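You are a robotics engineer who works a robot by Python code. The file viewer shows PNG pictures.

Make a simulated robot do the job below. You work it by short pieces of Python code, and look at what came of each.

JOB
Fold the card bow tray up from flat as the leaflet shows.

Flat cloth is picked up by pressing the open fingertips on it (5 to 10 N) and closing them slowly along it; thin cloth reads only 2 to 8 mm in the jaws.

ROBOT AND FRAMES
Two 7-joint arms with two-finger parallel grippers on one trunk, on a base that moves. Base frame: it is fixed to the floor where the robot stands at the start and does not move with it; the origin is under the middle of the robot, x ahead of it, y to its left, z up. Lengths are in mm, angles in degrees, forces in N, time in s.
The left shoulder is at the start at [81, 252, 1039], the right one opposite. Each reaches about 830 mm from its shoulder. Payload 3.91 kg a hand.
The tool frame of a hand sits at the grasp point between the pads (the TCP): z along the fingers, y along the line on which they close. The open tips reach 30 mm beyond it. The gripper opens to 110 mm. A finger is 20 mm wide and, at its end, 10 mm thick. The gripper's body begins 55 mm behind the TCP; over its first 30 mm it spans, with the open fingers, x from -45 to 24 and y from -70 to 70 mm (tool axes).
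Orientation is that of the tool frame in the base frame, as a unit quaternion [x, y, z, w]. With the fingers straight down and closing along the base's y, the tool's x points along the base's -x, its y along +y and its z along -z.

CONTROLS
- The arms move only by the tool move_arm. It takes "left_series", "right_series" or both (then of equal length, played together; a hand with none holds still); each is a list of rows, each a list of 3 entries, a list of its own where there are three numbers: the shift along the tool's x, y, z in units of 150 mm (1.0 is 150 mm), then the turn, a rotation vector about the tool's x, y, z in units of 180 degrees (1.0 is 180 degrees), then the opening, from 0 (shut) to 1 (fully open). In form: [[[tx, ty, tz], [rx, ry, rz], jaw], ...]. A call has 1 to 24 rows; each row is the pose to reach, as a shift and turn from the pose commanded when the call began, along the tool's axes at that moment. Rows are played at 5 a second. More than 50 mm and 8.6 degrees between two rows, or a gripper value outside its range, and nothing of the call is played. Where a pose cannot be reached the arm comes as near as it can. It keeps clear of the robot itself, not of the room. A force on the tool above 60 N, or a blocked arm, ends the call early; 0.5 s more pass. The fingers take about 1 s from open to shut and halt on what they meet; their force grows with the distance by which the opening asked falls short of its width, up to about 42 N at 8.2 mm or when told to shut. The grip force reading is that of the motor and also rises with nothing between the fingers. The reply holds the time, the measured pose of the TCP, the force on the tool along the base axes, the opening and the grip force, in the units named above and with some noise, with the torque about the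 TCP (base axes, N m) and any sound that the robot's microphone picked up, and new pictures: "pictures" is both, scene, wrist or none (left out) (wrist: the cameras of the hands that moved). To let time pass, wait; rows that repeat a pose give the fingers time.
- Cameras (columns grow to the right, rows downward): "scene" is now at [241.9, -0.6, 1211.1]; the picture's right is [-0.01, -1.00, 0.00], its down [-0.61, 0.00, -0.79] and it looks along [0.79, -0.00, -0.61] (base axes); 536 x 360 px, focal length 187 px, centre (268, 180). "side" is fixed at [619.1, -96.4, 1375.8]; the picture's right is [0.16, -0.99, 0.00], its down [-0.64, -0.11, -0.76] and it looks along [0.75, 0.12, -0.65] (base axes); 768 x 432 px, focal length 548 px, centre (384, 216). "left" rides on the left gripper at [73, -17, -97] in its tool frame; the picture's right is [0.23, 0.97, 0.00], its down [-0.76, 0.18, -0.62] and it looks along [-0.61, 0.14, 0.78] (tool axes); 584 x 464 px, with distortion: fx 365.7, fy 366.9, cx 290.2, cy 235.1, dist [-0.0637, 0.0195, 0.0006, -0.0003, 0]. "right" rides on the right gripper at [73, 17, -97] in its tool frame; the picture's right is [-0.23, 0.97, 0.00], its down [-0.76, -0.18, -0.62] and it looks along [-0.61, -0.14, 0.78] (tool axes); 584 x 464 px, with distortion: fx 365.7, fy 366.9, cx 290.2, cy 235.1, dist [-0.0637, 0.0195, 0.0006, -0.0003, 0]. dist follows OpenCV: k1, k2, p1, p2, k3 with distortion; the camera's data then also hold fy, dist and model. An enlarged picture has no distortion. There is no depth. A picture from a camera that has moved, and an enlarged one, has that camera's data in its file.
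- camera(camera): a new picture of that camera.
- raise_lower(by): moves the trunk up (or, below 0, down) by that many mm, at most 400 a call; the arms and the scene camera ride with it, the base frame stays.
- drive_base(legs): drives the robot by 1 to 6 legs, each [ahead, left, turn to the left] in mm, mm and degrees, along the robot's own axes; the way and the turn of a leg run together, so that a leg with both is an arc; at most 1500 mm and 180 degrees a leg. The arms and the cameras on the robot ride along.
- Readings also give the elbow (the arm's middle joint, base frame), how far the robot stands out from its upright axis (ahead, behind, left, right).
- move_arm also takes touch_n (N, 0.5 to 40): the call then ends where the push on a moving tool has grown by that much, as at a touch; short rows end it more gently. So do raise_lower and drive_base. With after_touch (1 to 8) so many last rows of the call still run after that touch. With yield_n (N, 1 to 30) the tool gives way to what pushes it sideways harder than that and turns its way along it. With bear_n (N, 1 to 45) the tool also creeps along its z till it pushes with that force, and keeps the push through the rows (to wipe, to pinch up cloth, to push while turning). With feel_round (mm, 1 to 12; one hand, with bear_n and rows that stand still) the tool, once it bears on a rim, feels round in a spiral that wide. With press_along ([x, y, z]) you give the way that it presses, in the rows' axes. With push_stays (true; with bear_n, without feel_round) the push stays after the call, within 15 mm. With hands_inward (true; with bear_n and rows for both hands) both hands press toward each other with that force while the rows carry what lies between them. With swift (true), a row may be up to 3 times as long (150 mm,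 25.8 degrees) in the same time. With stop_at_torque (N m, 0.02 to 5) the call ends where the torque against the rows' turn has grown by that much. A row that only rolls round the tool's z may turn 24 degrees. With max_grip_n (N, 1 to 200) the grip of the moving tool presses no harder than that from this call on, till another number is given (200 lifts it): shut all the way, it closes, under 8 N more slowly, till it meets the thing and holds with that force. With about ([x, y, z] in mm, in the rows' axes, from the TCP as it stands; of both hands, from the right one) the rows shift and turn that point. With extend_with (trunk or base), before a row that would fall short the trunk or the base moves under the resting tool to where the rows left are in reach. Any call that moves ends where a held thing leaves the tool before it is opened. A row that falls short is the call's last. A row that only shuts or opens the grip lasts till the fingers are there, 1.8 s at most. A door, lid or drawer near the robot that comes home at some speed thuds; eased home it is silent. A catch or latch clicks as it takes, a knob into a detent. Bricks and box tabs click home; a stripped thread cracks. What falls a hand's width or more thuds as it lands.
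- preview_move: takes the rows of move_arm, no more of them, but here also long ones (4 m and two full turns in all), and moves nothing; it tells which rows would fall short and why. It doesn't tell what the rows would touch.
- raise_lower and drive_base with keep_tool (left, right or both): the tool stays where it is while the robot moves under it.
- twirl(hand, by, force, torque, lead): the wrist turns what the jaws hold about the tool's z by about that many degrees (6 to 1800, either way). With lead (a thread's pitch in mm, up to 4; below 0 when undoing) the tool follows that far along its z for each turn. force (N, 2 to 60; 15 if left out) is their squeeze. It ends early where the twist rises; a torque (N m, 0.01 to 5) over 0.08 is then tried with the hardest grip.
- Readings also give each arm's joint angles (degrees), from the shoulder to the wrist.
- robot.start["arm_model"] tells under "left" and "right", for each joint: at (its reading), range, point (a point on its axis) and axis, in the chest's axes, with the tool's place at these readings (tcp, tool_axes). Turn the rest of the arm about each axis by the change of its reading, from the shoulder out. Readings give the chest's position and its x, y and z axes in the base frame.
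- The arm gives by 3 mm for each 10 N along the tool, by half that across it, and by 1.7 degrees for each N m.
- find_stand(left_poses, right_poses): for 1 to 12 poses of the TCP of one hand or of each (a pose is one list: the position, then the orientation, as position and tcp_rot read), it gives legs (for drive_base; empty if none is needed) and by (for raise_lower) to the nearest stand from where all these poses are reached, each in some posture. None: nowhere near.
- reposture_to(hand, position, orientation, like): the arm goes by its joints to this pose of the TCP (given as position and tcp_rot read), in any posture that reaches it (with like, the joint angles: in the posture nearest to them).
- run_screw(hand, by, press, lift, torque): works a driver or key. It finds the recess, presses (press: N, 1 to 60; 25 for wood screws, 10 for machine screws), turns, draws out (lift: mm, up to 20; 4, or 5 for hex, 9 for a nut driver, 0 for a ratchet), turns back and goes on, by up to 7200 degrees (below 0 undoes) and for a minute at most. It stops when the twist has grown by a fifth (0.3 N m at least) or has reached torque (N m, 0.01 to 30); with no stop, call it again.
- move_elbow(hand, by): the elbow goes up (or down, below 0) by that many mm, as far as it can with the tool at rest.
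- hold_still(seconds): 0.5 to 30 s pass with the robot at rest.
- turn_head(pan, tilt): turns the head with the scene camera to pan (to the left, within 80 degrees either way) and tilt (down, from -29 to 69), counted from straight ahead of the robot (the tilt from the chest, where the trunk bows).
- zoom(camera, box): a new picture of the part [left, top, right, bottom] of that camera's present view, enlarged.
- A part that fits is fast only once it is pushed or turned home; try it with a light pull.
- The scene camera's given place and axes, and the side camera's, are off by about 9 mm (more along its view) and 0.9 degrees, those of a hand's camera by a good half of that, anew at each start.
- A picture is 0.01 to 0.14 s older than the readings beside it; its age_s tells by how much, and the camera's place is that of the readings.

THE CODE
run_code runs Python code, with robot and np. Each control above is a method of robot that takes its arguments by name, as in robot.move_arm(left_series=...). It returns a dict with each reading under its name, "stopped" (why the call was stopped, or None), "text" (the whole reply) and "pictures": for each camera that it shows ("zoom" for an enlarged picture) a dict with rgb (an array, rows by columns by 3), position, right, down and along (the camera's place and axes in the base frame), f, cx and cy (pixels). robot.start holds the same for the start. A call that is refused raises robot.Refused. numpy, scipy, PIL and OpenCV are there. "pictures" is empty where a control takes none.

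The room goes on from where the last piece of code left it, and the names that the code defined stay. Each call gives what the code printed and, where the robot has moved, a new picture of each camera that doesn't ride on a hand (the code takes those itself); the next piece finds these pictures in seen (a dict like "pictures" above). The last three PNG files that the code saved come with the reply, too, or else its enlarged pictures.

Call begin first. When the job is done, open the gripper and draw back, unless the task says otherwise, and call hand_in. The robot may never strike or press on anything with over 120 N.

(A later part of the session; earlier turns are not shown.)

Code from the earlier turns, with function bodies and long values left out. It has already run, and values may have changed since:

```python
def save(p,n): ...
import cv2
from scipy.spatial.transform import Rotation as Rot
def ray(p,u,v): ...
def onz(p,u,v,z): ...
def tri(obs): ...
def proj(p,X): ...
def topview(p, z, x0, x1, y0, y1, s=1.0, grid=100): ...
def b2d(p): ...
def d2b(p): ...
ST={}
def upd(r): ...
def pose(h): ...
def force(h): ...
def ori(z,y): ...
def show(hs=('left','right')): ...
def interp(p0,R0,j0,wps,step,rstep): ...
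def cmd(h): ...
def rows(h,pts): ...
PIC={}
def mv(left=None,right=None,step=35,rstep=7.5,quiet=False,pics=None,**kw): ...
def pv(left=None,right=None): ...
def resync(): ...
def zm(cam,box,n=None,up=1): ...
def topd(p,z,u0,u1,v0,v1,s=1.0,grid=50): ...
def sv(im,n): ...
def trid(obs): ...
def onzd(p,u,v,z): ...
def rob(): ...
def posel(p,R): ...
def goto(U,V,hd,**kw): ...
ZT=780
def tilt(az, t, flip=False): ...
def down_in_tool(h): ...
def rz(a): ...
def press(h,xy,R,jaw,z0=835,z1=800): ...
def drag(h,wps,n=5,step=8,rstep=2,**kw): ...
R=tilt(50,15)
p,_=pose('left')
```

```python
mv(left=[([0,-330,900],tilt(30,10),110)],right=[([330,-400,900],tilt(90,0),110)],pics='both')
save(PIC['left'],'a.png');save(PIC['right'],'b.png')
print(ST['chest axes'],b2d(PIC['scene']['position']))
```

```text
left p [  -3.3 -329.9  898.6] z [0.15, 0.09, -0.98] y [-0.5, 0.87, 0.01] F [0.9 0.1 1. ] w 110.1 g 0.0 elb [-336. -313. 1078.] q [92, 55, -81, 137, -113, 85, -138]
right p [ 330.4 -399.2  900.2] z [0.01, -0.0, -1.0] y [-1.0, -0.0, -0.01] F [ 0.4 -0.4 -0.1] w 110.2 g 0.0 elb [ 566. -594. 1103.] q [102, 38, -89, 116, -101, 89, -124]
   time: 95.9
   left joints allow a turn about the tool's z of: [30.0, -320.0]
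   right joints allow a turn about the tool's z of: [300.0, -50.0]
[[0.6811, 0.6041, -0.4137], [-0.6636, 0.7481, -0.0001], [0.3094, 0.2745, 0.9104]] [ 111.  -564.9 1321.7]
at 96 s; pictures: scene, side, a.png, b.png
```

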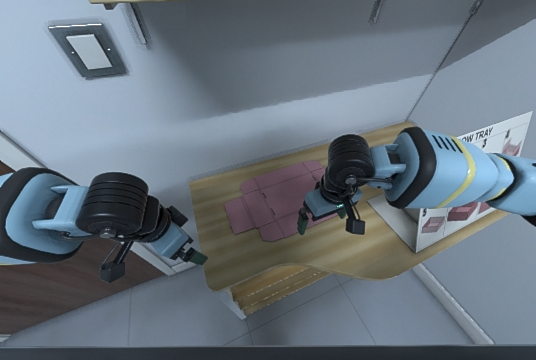

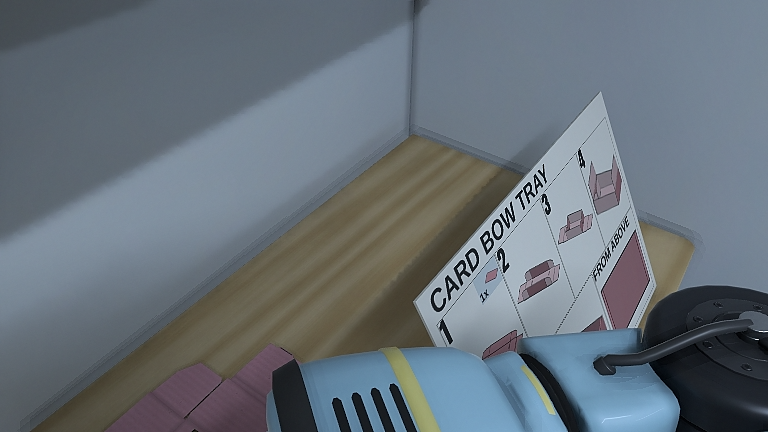

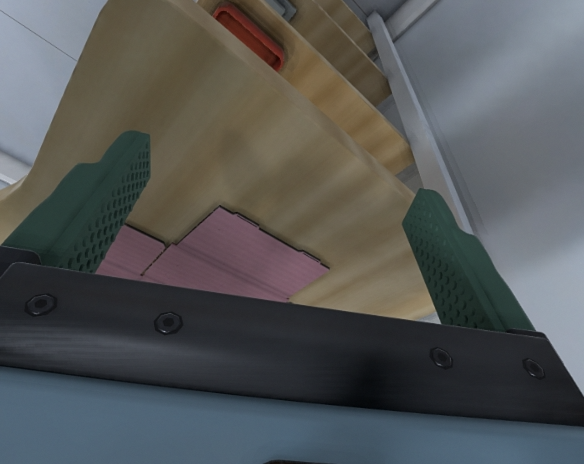

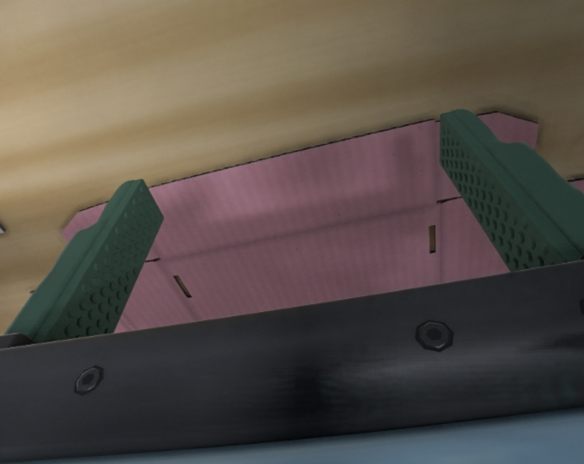

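```python
R=tilt(35,68)
pv(left=[([20,-340,900],R),([30,-340,830],R)])
mv(left=[([20,-340,900],R),([30,-340,832],R)],pics='wrist')
save(PIC['left'],'a.png');print(b2d(PIC['left']['position']))
zm('left',[140,0,440,238],'b.png',2);
```

```text
left hand would fall short: row 1, 2 (row 1: joint 4 at its end (1 is at the shoulder); short by 16.0 mm and 41.0 degrees; another posture of the arm reaches the last pose; with extend_with the robot looks for a place from which the rows are in reach)
left p [   4.8 -330.1  899.2] z [0.37, 0.24, -0.9] y [-0.52, 0.85, 0.01] F [-0.3 -0.4  0.2] w 110.1 g 0.1 elb [-368. -338. 1076.] q [85, 62, -81, 144, -130, 73, -134]
   time: 96.8
   left hand out of reach, approached as far as the arm can: row 3 (row 3: joint 4 at its end (1 is at the shoulder); short by 2.0 mm and 6.0 degrees)
   left joints allow a turn about the tool's z of: [40.0, -350.0]
[ -78.4 -402.2  954.7]
at 97 s; pictures: scene, side, a.png, b.png
```

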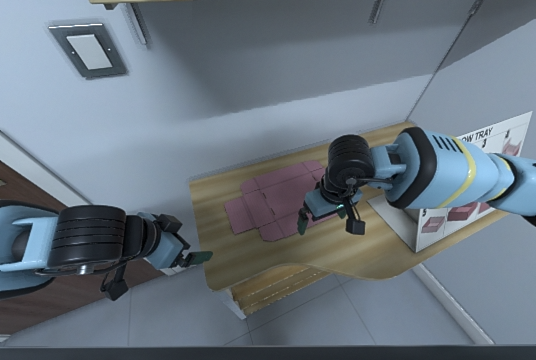

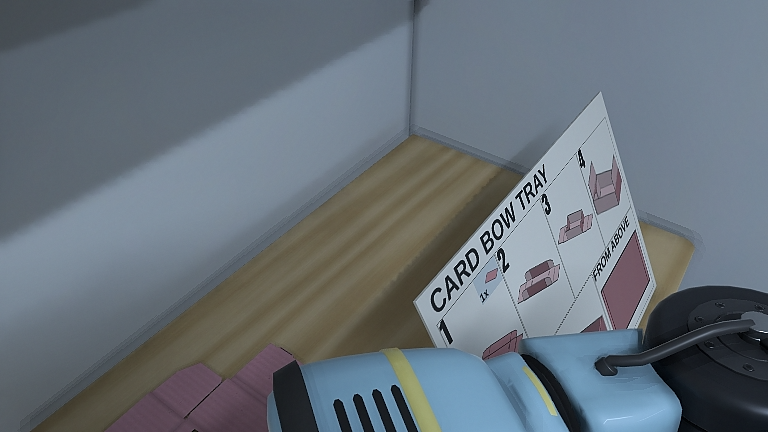

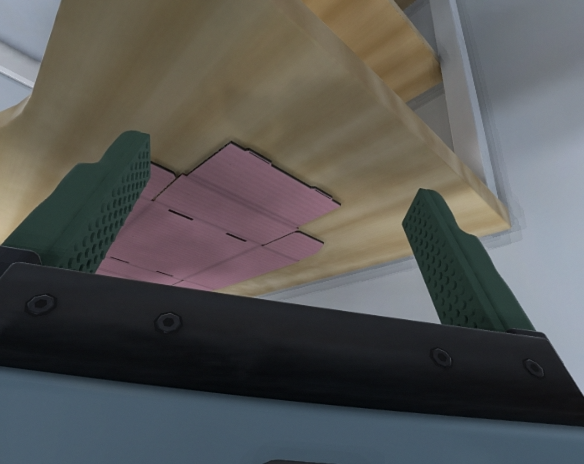

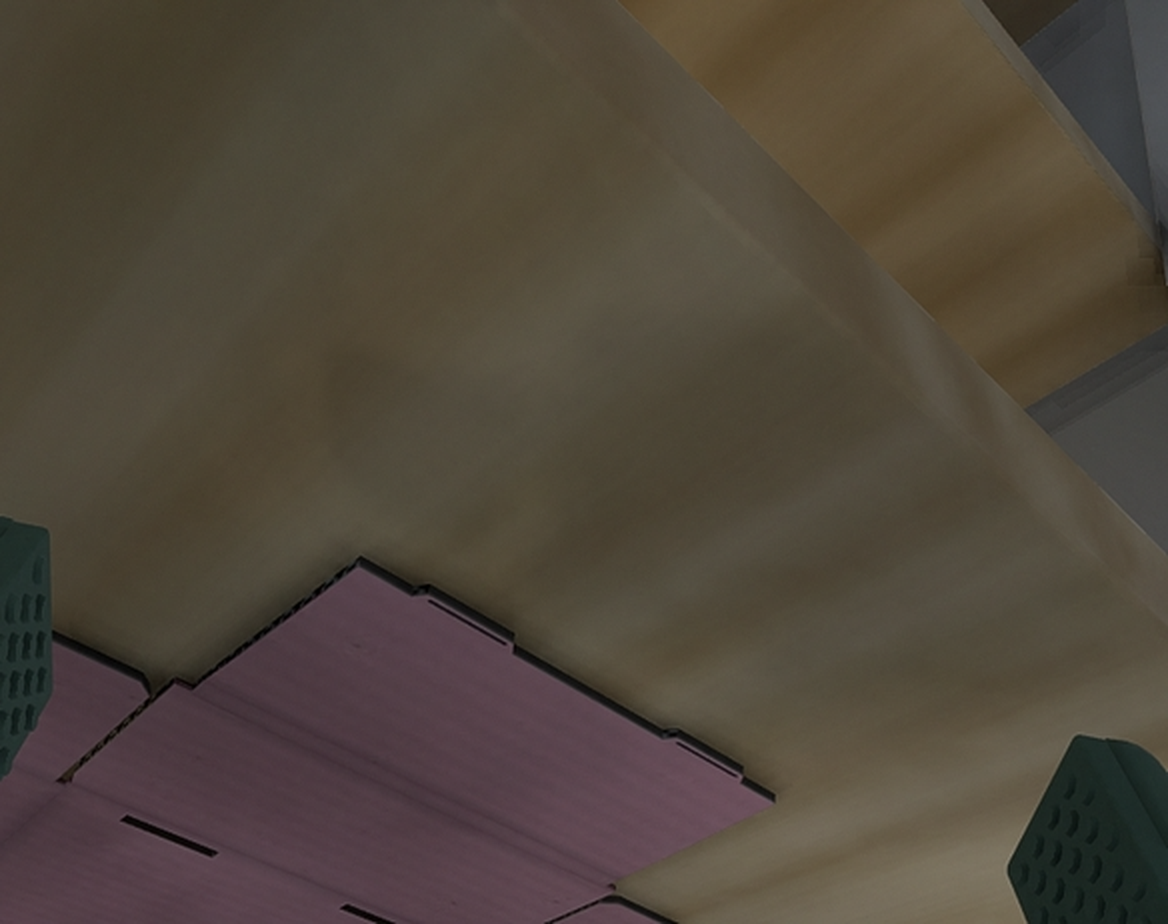

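```python
resync()
R=tilt(15,68)
w=[([20,-270,870],tilt(25,35)),([30,-250,833],R)]
pv(left=w)
mv(left=w,pics='wrist')
save(PIC['left'],'a.png');print(b2d(PIC['left']['position']))
zm('left',[140,0,440,238],'b.png',2);
```

```text
every row is in reach
left p [  29.8 -249.2  833.4] z [0.9, 0.24, -0.37] y [-0.26, 0.97, -0.0] F [-0.1 -0.2  0.3] w 110.1 g 0.0 elb [-404. -392. 1033.] q [60, 66, -75, 115, -153, 0, -152]
   time: 98.7
   left joints allow a turn about the tool's z of: [30.0, -360.0]
[ -78.7 -297.3  801.9]
at 99 s; pictures: scene, side, a.png, b.png
```

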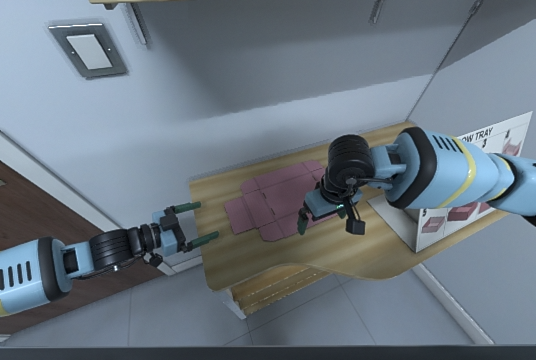

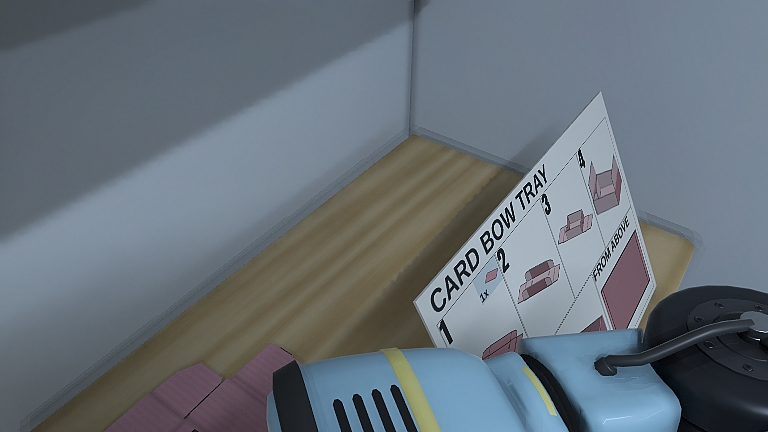

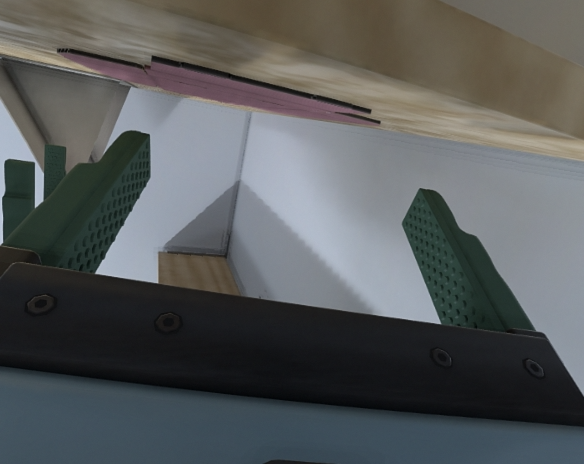

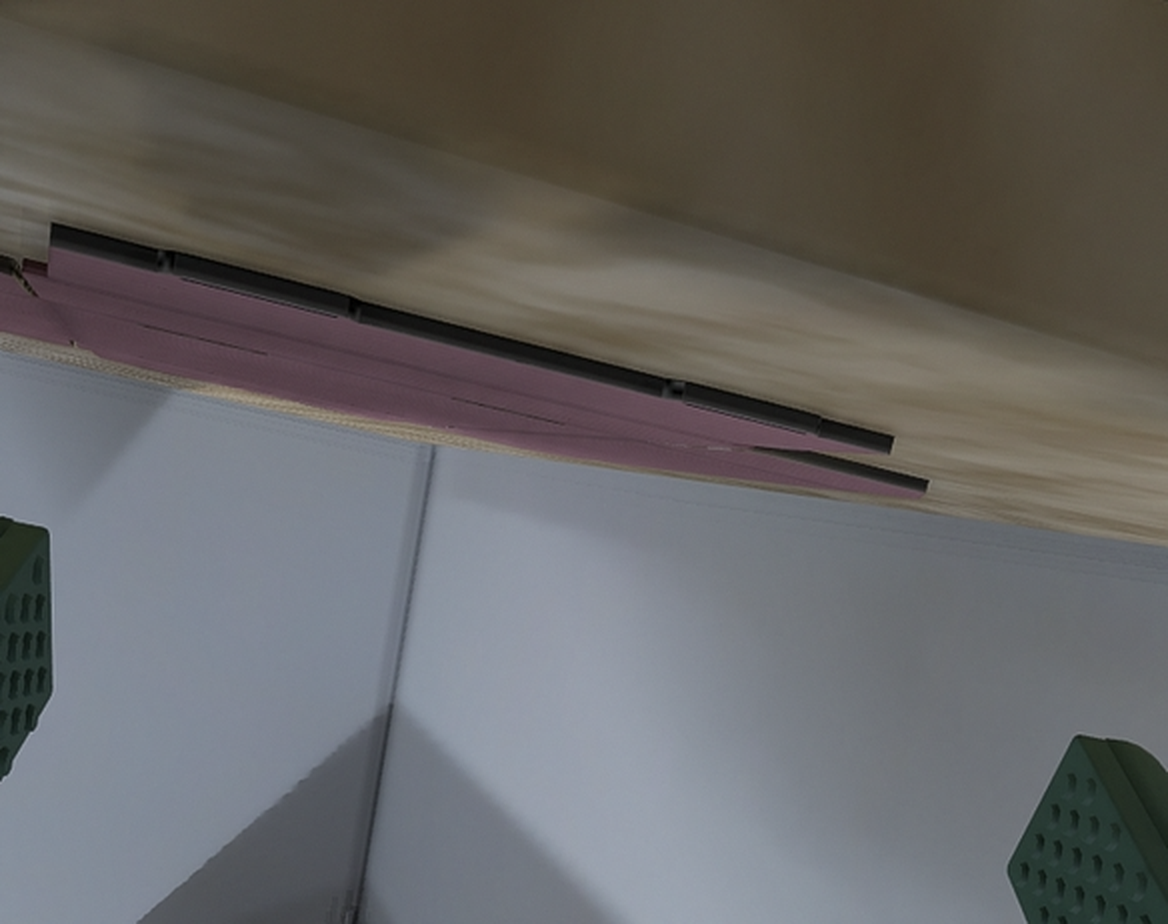

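```python
mv(left=[([25,-250,815],R)],pics='wrist',step=10)
print(b2d(PIC['left']['position']))
def upright(cam,target,fov=40,n='a.png',W=1200,H=700,pre=None):
    """zoomed view around a desk-frame target, re-rendered with z up"""
    p=robot.camera(camera=cam)['pictures'][cam] if pre is None else pre
    o=np.array(p['position']);a=d2b(target)-o;a/=np.linalg.norm(a)
    rt=np.cross(a,[0,0,1]);rt/=np.linalg.norm(rt);dn=np.cross(a,rt)
    f=W/2/np.tan(np.radians(fov/2))
    X,Y=np.meshgrid((np.arange(W)-W/2)/f,(np.arange(H)-H/2)/f)
    P=o+100*(a+X.reshape(-1,1)*rt+Y.reshape(-1,1)*dn)
    uv=proj(p,P);h,w=p['rgb'].shape[:2]
    box=[max(0,uv[:,0].min()),max(0,uv[:,1].min()),min(w,uv[:,0].max()),min(h,uv[:,1].max())]
    z=zm(cam,box);uv=proj(z,P)
    im=cv2.remap(z['rgb'],uv[:,0].reshape(H,W).astype('f4'),uv[:,1].reshape(H,W).astype('f4'),cv2.INTER_CUBIC)
    if n: sv(im,n)
    return dict(rgb=im,position=o,right=rt,down=dn,along=a,f=f,cx=W/2,cy=H/2)
upright('left',[170,-330,782],25,'a.png',H=400);upright('left',[100,-170,782],25,'b.png',H=400);upright('left',[100,-235,782],55,'c.png',H=400);
```

```text
left p [  24.7 -250.9  815.3] z [0.9, 0.24, -0.37] y [-0.25, 0.97, 0.0] F [ 0.2 -0.2 -1.2] w 110.1 g 0.1 elb [-404. -393. 1024.] q [57, 65, -74, 113, -154, -2, -153]
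   time: 99.4
   left joints allow a turn about the tool's z of: [20.0, -360.0]
[ -83.9 -298.3  783.8]
at 99 s; pictures: scene, side, a.png, b.png, c.png
```

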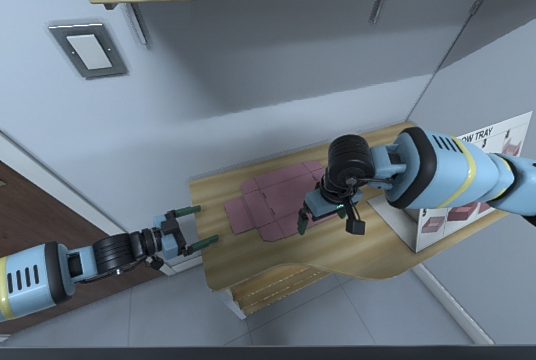

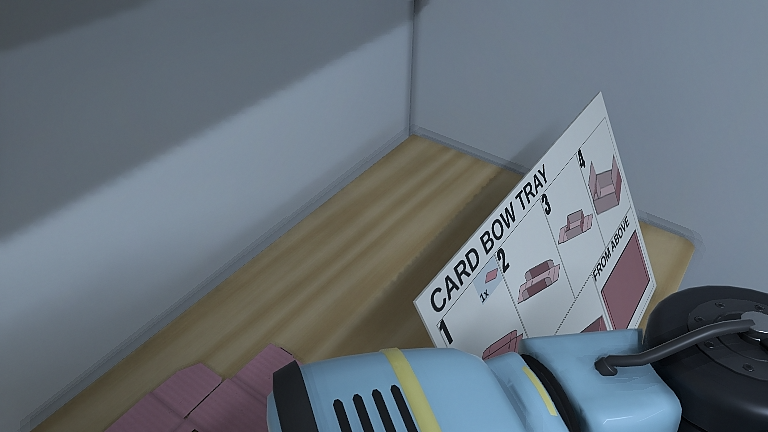

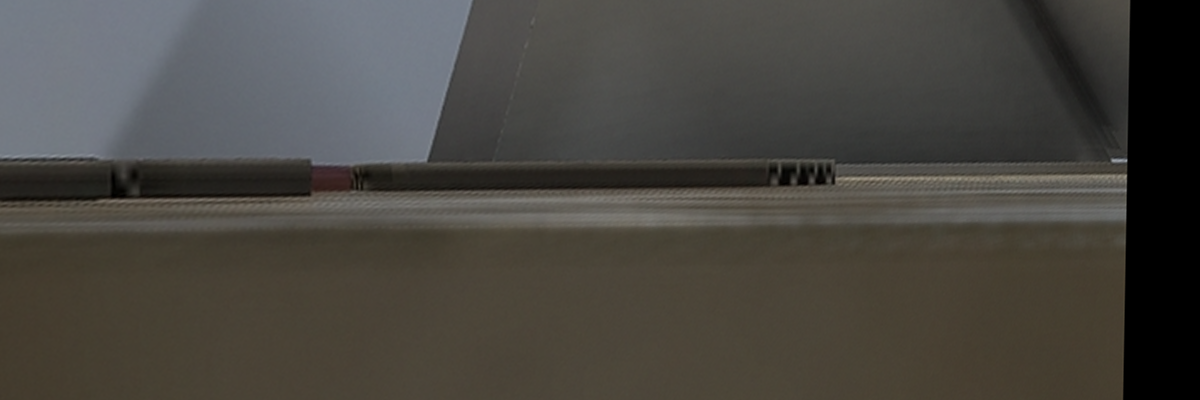

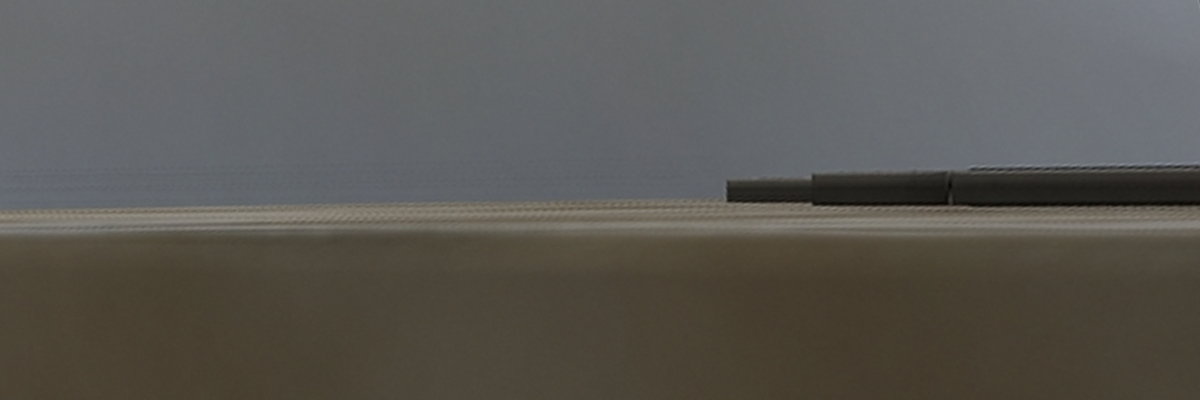

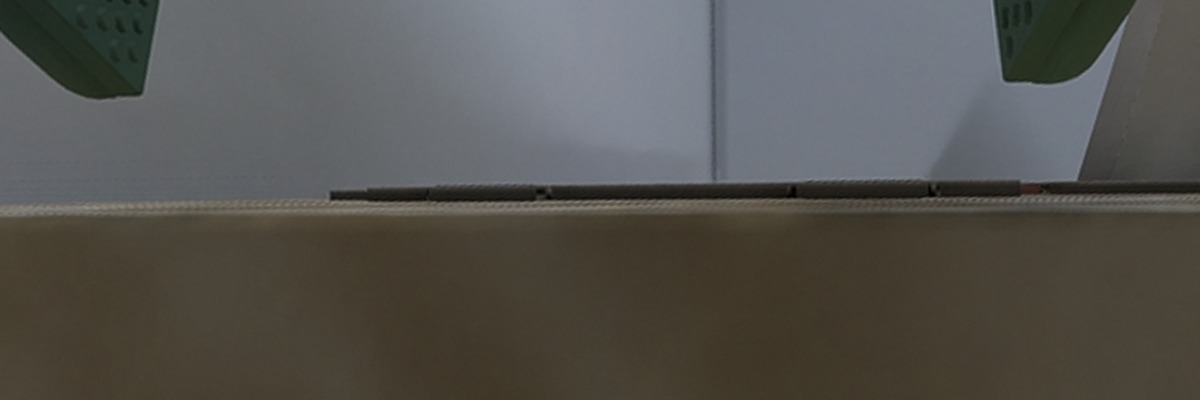

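```python
mv(left=[([25,-250,860],R),([20,-250,900],tilt(35,10))],quiet=True)
R=tilt(90,0)
press('right',[335,-232],R,90,z0=840)
p,_=pose('right')
mv(right=[([p[0],p[1],p[2]-3.5],R)]*3,step=2)
p,_=cmd('right')
mv(right=[(p+[-100,-10,0],R)],step=6,pics='wrist');save(PIC['right'],'b.png')
mv(right=[(p+[-100,-10,40],R),([330,-450,920],R)],quiet=True)
sv(topd(robot.camera(camera='scene')['pictures']['scene'],ZT+2,-50,650,-600,0,1.5),'a.png')
```

```text
touch [ 334.3 -232.2  813.4] True
right p [ 334.3 -232.3  813.3] z [-0.0, 0.0, -1.0] y [-1.0, -0.0, 0.0] F [ 0.1 -1.2  6. ] w 89.8 g 0.0 elb [ 461. -506. 1065.] q [98, 14, -90, 66, -103, 80, -149]
   time: 106.6
   right joints allow a turn about the tool's z of: [340.0, -20.0]
right p [ 237.2 -242.5  813.8] z [-0.0, 0.0, -1.0] y [-1.0, -0.0, 0.0] F [3.2 1.2 8.4] w 89.9 g 0.0 elb [ 418. -488. 1060.] q [97, 6, -91, 69, -105, 81, -138]
   time: 110.4
   right joints allow a turn about the tool's z of: [330.0, -30.0]
at 113 s; pictures: scene, side, b.png, a.png
```

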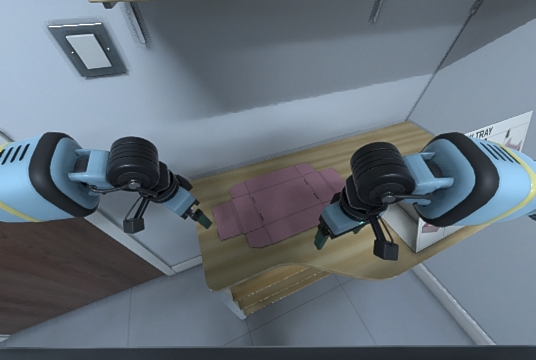

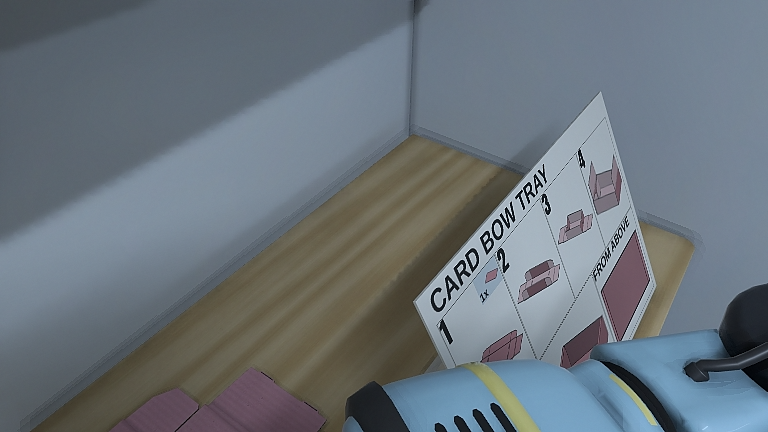

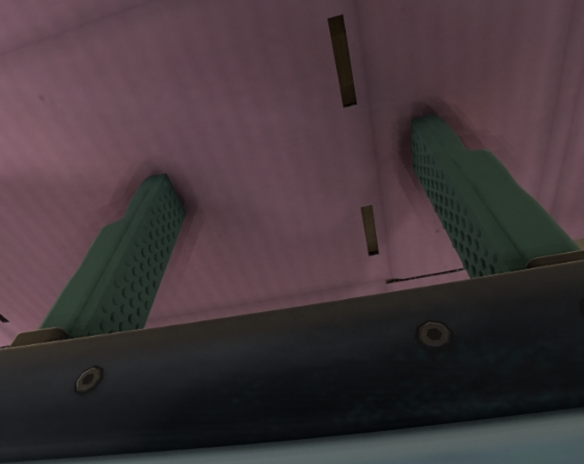

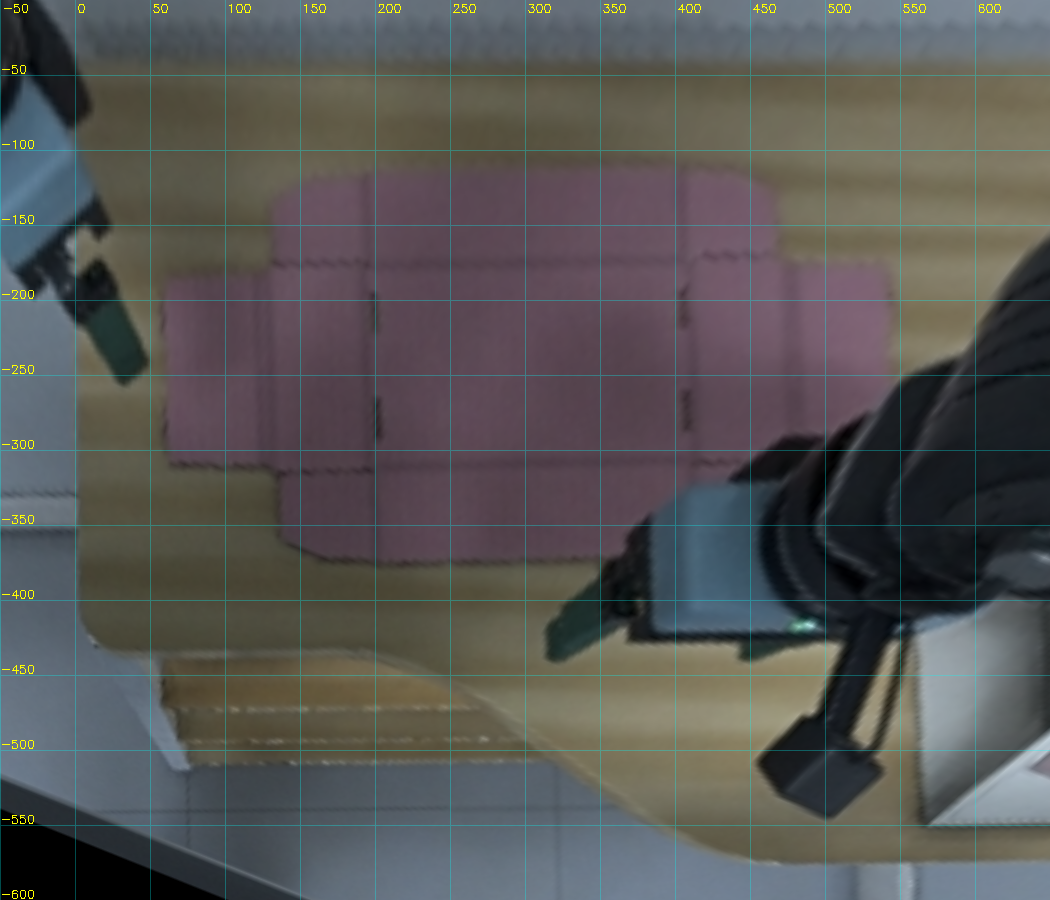

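```python
from scipy import ndimage as ndi
ZC=782.6
SL0=np.array([[200,-208,ZC],[202,-280,ZC],[405,-205,ZC],[407,-275,ZC]])
def pinkness(im):
    f=im.astype(float)+8; return (f[...,0]+f[...,2])/(2*f[...,1])
OBS=[];TH_=[]
def look_slots(cam):
    p=robot.camera(camera=cam)['pictures'][cam];h,w=p['rgb'].shape[:2]
    for i,s in enumerate(SL0):
        uv=proj(p,d2b(s))[0];d=(d2b(s)-p['position'])@p['along']
        r=max(32*p['f']/d,w/16)
        if d<20 or not(20<uv[0]<w-20 and 20<uv[1]<h-20): continue
        z=zm(cam,[max(0,uv[0]-r),max(0,uv[1]-r),min(w,uv[0]+r),min(h,uv[1]+r)])
        t=topd(z,ZC,s[0]-25,s[0]+25,s[1]-30,s[1]+30,4,0)
        OBS.append(dict(cam=cam,i=i,z=z,t=t,s=s.copy()))
def montage(ims,n,cols=8):
    ims=list(ims)
    while len(ims)%cols: ims.append(np.zeros_like(ims[0]))
    sv(np.vstack([np.hstack(ims[i:i+cols]) for i in range(0,len(ims),cols)]),n)
look_slots('scene')
for p_,R_ in [([300,-330,930],tilt(90,0)),([330,-300,900],tilt(140,10)),([230,-330,900],tilt(50,0)),([310,-390,860],tilt(100,25)),([350,-230,910],tilt(190,0)),([280,-290,950],tilt(110,-15))]:
    mv(right=[(p_,R_,0)]); look_slots('right')
mv(right=[([330,-450,920],tilt(100,0))],quiet=True)
montage([o['t'] for o in OBS],'a.png',7)
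```

```text
right p [ 300.4 -329.7  930.2] z [0.0, -0.0, -1.0] y [-1.0, -0.0, -0.0] F [-0.5 -0.  -0.8] w 0.0 g 31.1 elb [ 525. -540. 1111.] q [105, 27, -85, 102, -98, 92, -128]
   time: 113.9
   right joints allow a turn about the tool's z of: [300.0, -40.0]
right p [ 325.4 -307.   906.6] z [-0.1, 0.1, -0.99] y [-0.77, -0.64, 0.01] F [-0.5  0.3 -0.5] w 0.0 g 31.4 elb [ 544. -557. 1149.] q [113, 31, -99, 99, -93, 72, -172]
   time: 115.5
   right hand out of reach, approached as far as the arm can: row 6 (row 6: joint 7 at its end (1 is at the shoulder); short by 4.0 mm and 4.0 degrees)
   right joints allow a turn about the tool's z of: [340.0, 0.0]
right p [ 227.5 -329.   900.8] z [-0.0, -0.0, -1.0] y [-0.76, 0.65, 0.0] F [0.1 0.4 0.4] w 0.0 g 31.4 elb [ 476. -499. 1144.] q [112, 16, -100, 99, -93, 80, -79]
   time: 118.2
   right joints allow a turn about the tool's z of: [250.0, -90.0]
right p [ 307.3 -390.1  860.7] z [-0.08, 0.42, -0.9] y [-0.99, -0.17, 0.0] F [-0.4  0.   0.2] w 0.0 g 31.1 elb [ 579. -603. 1138.] q [113, 41, -114, 128, -132, 60, -111]
   time: 120.2
   right joints allow a turn about the tool's z of: [350.0, -90.0]
right p [ 326.3 -321.2  881.1] z [-0.13, 0.23, -0.96] y [-0.67, -0.74, -0.08] F [-1.1  0.7  0.1] w 0.0 g 31.6 elb [ 530. -555. 1230.] q [131, 28, -129, 107, -91, 42, -173]
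   time: 122.1
   right hand out of reach, approached as far as the arm can: row 6 (row 6: joint 7 at its end (1 is at the shoulder); short by 6.0 mm and 4.0 degrees)
   right joints allow a turn about the tool's z of: [340.0, 0.0]
right p [ 280.4 -290.4  948.1] z [0.09, -0.24, -0.97] y [-0.94, -0.34, -0.0] F [ 0.1 -0.3 -0.3] w 0.0 g 31.9 elb [ 428. -482. 1240.] q [132, 6, -120, 78, -60, 82, -162]
   time: 123.7
   right joints allow a turn about the tool's z of: [340.0, -10.0]
at 125 s; pictures: scene, side, a.png
```

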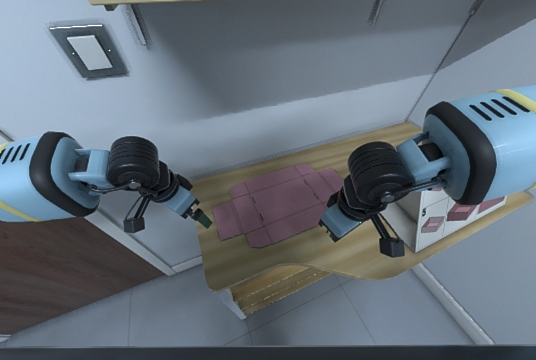

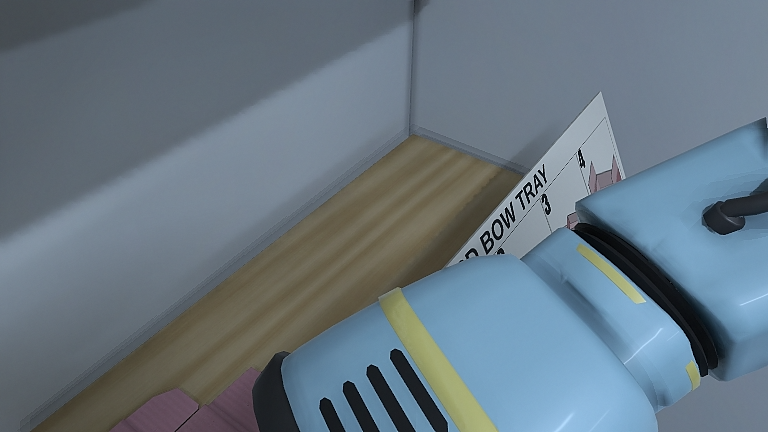

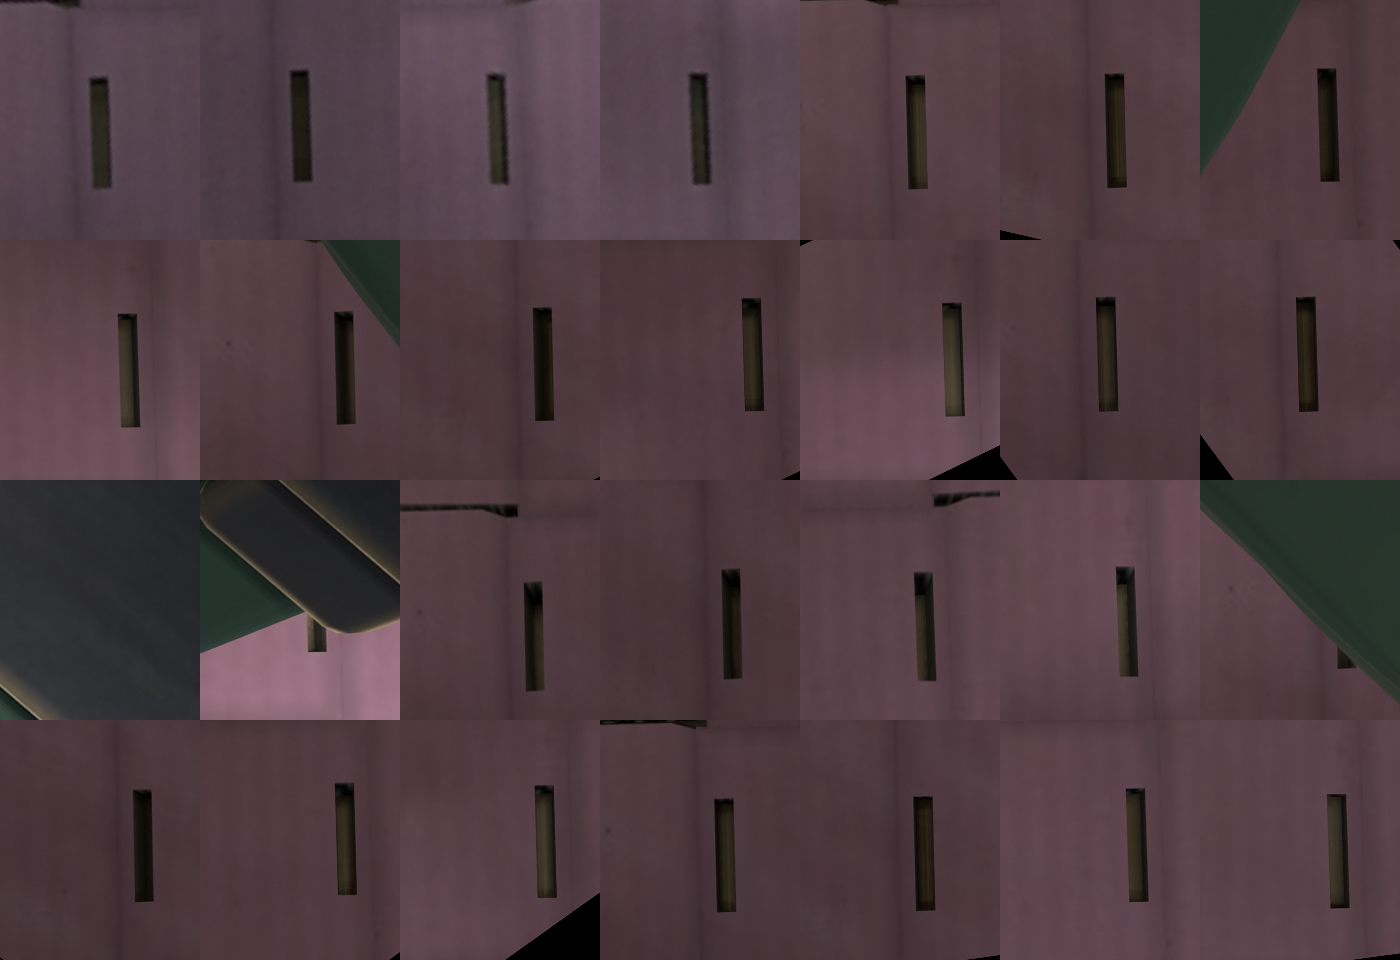

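```python
mv(right=[([400,-520,940],tilt(100,0))],quiet=True)
for p_,R_ in [([130,-290,900],tilt(35,5)),([200,-340,920],tilt(80,0)),([150,-320,860],tilt(45,25)),([220,-330,900],tilt(125,0)),([220,-270,950],tilt(50,10))]:
    mv(left=[(p_,R_,0)]); look_slots('left')
mv(left=[([30,-300,920],tilt(70,0))],quiet=True)
def centroid(o):
    t=o['t'].astype(float);k=t[...,0]-t[...,1]; med=np.median(k)
    m=ndi.gaussian_filter(k,1)<med*.55
    lab,n=ndi.label(m)
    for j in range(1,n+1):
        ys,xs=np.nonzero(lab==j)
        if 1500<len(ys)<3200 and 100<np.ptp(ys)<125 and np.ptp(xs)<32:
            return np.array([o['s'][0]-25+xs.mean()/4,o['s'][1]+30-ys.mean()/4,ZC])
good=[]
for o in OBS:
    c=centroid(o)
    if c is not None: o['uv']=proj(o['z'],d2b(c))[0]; o['c']=c; good.append(o)
print(len(good),len(OBS),[sum(o['cam']==c for o in good) for c in('scene','left','right')])
from scipy.optimize import least_squares
CAL={c:np.zeros(6) for c in('scene','left','right','side')}
def corr(p,cam,x=None):
    x=CAL[cam] if x is None else x
    M=np.stack([p['right'],p['down'],p['along']],1);q=dict(p)
    q['position']=np.array(p['position'])+M@x[:3];M2=M@Rot.from_rotvec(np.radians(x[3:])).as_matrix()
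    q['right'],q['down'],q['along']=M2.T;return q
def res(x):
    C={'scene':x[0:6],'left':x[6:12],'right':x[12:18]};S=np.c_[x[18:26].reshape(4,2),np.full(4,ZC)];out=[]
    for o in good: out+=list((onzd(corr(o['z'],o['cam'],C[o['cam']]),*o['uv'],ZC)-S[o['i']])[:2]/.5)
    out+=list(x[:18]/np.array([6,6,9,.6,.6,.6]+[3,3,5,.35,.35,.35]*2))
    return np.array(out)
s=least_squares(res,np.r_[np.zeros(18),SL0[:,:2].ravel()])
np.set_printoptions(precision=2)
print(s.x[:18].reshape(3,6),s.x[18:].reshape(4,2),np.std(s.fun[:-18])*.5,np.abs(s.fun[:-18]).max()*.5)
np.set_printoptions(precision=1)
CAL.update(scene=s.x[:6],left=s.x[6:12],right=s.x[12:18]);SL=s.x[18:].reshape(4,2)
```

```text
left p [ 129.4 -290.1  901.2] z [0.08, 0.05, -1.0] y [-0.57, 0.82, -0.0] F [-0.2  0.2  0.1] w 0.1 g 32.7 elb [-194. -263. 1099.] q [103, 30, -89, 111, -105, 86, -132]
   time: 127.3
   left joints allow a turn about the tool's z of: [40.0, -320.0]
left p [ 200.4 -341.3  921.1] z [0.01, -0.0, -1.0] y [-0.98, 0.17, -0.01] F [-1.1  0.6  0.1] w 0.1 g 32.7 elb [-105. -271. 1096.] q [103, 14, -85, 102, -101, 94, -81]
   time: 129.2
   left joints allow a turn about the tool's z of: [90.0, -260.0]
left p [ 151.  -320.8  861.7] z [0.3, 0.3, -0.9] y [-0.71, 0.71, -0.0] F [ 1.  -0.4  0.5] w 0.1 g 32.7 elb [-193. -268. 1077.] q [100, 30, -99, 122, -134, 76, -104]
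   time: 130.8
   left joints allow a turn about the tool's z of: [110.0, -320.0]
left p [ 220.1 -329.9  901.2] z [0.01, 0.0, -1.0] y [-0.82, -0.57, -0.01] F [-0.5 -0.  -0.2] w 0.1 g 32.3 elb [ -85. -288. 1053.] q [95, 11, -78, 96, -109, 99, -42]
   time: 133.8
   left joints allow a turn about the tool's z of: [130.0, -220.0]
left p [ 221.4 -271.   952.3] z [0.12, 0.13, -0.98] y [-0.76, 0.64, -0.0] F [-0.1 -0.4  0. ] w 0.1 g 31.9 elb [-106. -269. 1111.] q [106, 16, -83, 96, -107, 90, -120]
   time: 136.5
   left joints allow a turn about the tool's z of: [50.0, -300.0]
34 44 [4, 9, 21]
[[ 1.81 -0.03  1.01  0.64  0.23  0.3 ]
 [ 2.3   3.14 -7.97  0.15 -0.14  0.93]
 [ 2.11  0.51  5.56 -0.85 -0.44  0.3 ]] [[ 207.2  -204.14]
 [ 208.48 -275.17]
 [ 413.27 -200.61]
 [ 414.56 -271.65]] 0.6570175852506314 1.6657426029809699
at 138 s; pictures: scene, side, 172_zoom.png, 173_zoom.png, 174_zoom.png
```

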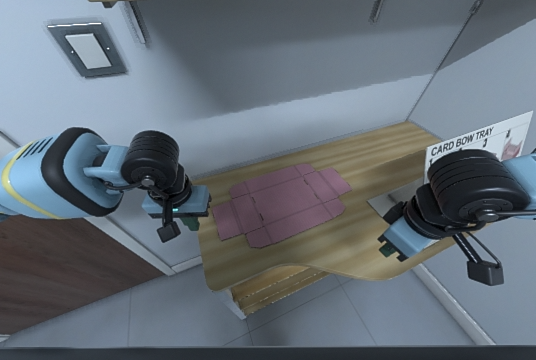

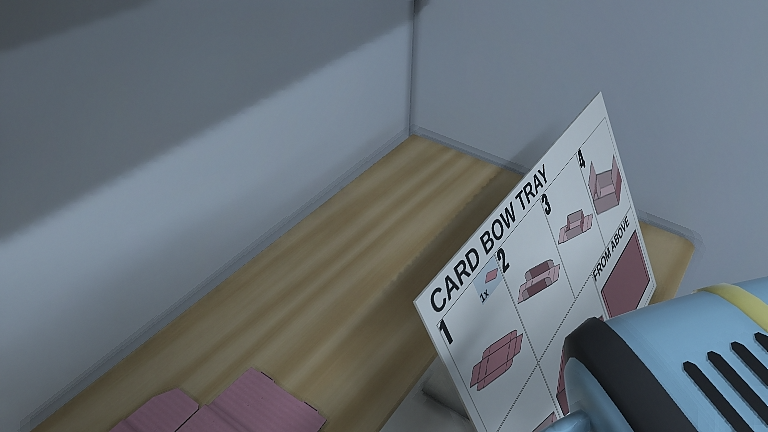

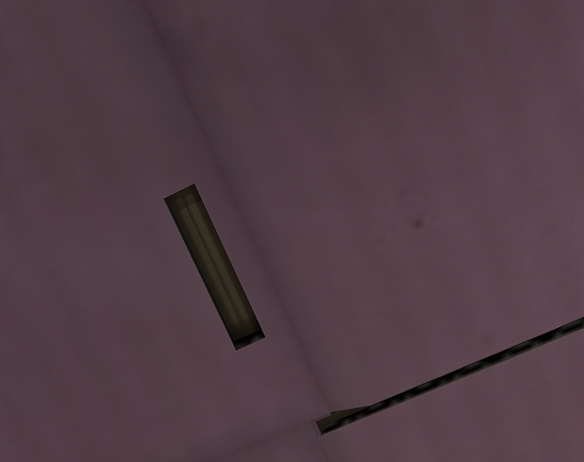

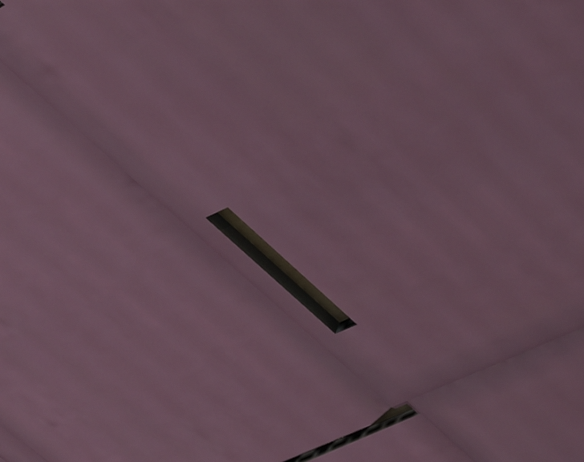

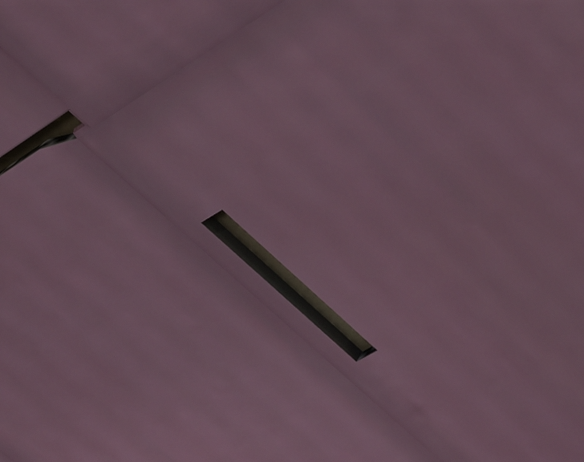

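```python
_zm=zm
def zm(cam,box,n=None,up=1): return corr(_zm(cam,box,n,up),cam)
def cam(c): return corr(robot.camera(camera=c)['pictures'][c],c)
CF=[*SL.mean(0),np.degrees(np.arctan2(*(SL[2]+SL[3]-SL[0]-SL[1])[::-1]))];print(CF)
def c2d(p): return rz(CF[2]).apply(np.array(p,float))+[CF[0],CF[1],ZT]
def d2c(p): return rz(-CF[2]).apply(np.array(p,float)-[CF[0],CF[1],ZT])
def topc(p,z,a0,a1,b0,b1,s=2.0,grid=20):
    H=int((b1-b0)*s);W=int((a1-a0)*s)
    V,U=np.meshgrid(b1-np.arange(H)/s,a0+np.arange(W)/s,indexing='ij')
    P=d2b(c2d(np.stack([U.ravel(),V.ravel(),np.full(U.size,z)],1)))
    uv=proj(p,P); bad=((P-np.array(p['position']))@np.array(p['along']))<10; uv[bad]=-10
    im=cv2.remap(p['rgb'],uv[:,0].reshape(H,W).astype('f4'),uv[:,1].reshape(H,W).astype('f4'),cv2.INTER_CUBIC)
    im=np.clip(im*1.4,0,255).astype('u1')
    if grid:
        ov=im.copy()
        for v in range(int(np.ceil(b0/grid)*grid),int(b1),grid):
            r=int(round((b1-v)*s));cv2.line(ov,(0,r),(W,r),(0,255,255),1)
            for I in(im,ov):cv2.putText(I,str(v),(0,r-2),0,.4,(255,255,0),1)
        for u in range(int(np.ceil(a0/grid)*grid),int(a1),grid):
            c=int(round((u-a0)*s));cv2.line(ov,(c,0),(c,H),(0,255,255),1)
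            for I in(im,ov):cv2.putText(I,str(u),(c+2,12),0,.4,(255,255,0),1)
        im=cv2.addWeighted(im,.8,ov,.2,0)
    return im
def zoomon(c,pts,n=None,up=1,m=2):
    p=cam(c);uv=proj(p,d2b(pts));h,w=p['rgb'].shape[:2]
    return zm(c,[max(0,uv[:,0].min()-m),max(0,uv[:,1].min()-m),min(w,uv[:,0].max()+m),min(h,uv[:,1].max()+m)],n,up)
def boxpts(a0,a1,b0,b1,z0=0,z1=0): return c2d([[a,b,z] for a in(a0,a1) for b in(b0,b1) for z in(z0,z1)])
z=zoomon('scene',boxpts(-250,-60,-140,140));sv(topc(z,2.6,-260,-60,-140,140,4),'a.png')
z=zoomon('scene',boxpts(60,250,-140,140));sv(topc(z,2.6,60,260,-140,140,4),'b.png')
```

```text
[np.float64(310.87534460370836), np.float64(-237.8913982475632), np.float64(0.9805152687348246)]
at 138 s; pictures: a.png, b.png
```

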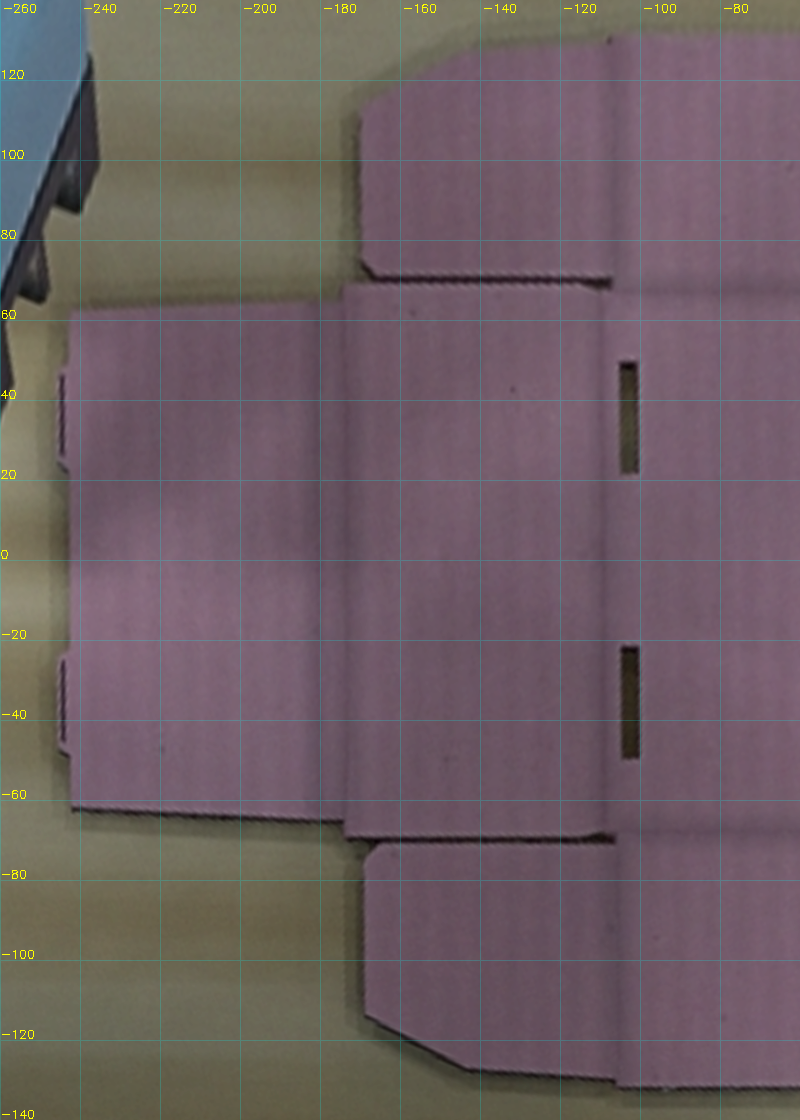

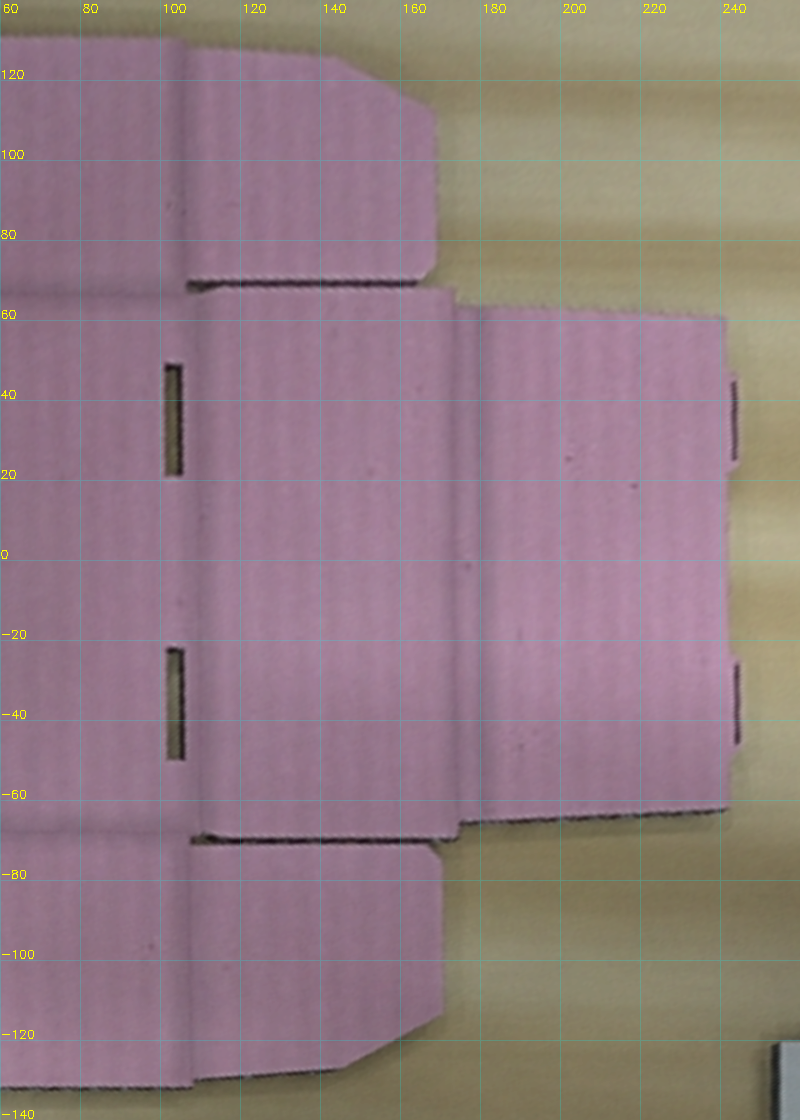

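```python
def RC(R): return rz(CF[2])*R
def tcp(tipc,Rc,off=(0,0,30)):
    """TCP waypoint (desk frame) that puts tool point off at card point tipc"""
    R=RC(Rc); return c2d(tipc)-R.apply(off),R
def W(tipc,Rc,jaw=None,off=(0,0,30)): return (*tcp(tipc,Rc,off),jaw)
def tipc(h,off=(0,0,30)):
    p,R=pose(h); return d2c(p+R.apply(off))
def hold(h,ab,Rc,n=18,z0=25,jaw=0):
    mv(**{h:[W([*ab,z0],Rc,jaw)]},quiet=True)
    mv(**{h:[W([*ab,-5],Rc,jaw)]},touch_n=3,step=4,quiet=True); print('touch',tipc(h),bool(ST['stopped']))
    resync();p,R=pose(h)
    mv(**{h:[(p,R)]*8},bear_n=n,press_along=down_in_tool(h),push_stays=True)
# right hand: roll round to have the camera on the right
mv(right=[([330,-420,930],tilt(60,0),110),(None,tilt(-60,0)),(None,tilt(-179,0))])
mv(left=[W([-55,-10,60],tilt(30,25),0)],quiet=True)
hold('left',[-55,-10],tilt(30,25))
```

```text
right p [ 330.3 -420.9  928.4] z [0.0, 0.0, -1.0] y [0.01, -1.0, 0.0] F [ 0.   0.4 -0.5] w 109.7 g 0.1 elb [ 545. -583. 1265.] q [141, 33, -127, 122, -82, 61, 148]
   time: 146.9
   right joints allow a turn about the tool's z of: [30.0, -320.0]
touch [-52.4 -10.8   7.2] True
left p [ 247.2 -256.3  813.8] z [0.37, 0.23, -0.9] y [-0.52, 0.86, 0.0] F [-5.  -1.  19.2] w 0.1 g 32.4 elb [-129. -286. 1033.] q [92, 18, -91, 92, -129, 63, -136]
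   time: 153.2
   left joints allow a turn about the tool's z of: [70.0, -340.0]
at 153 s; pictures: scene, side
```

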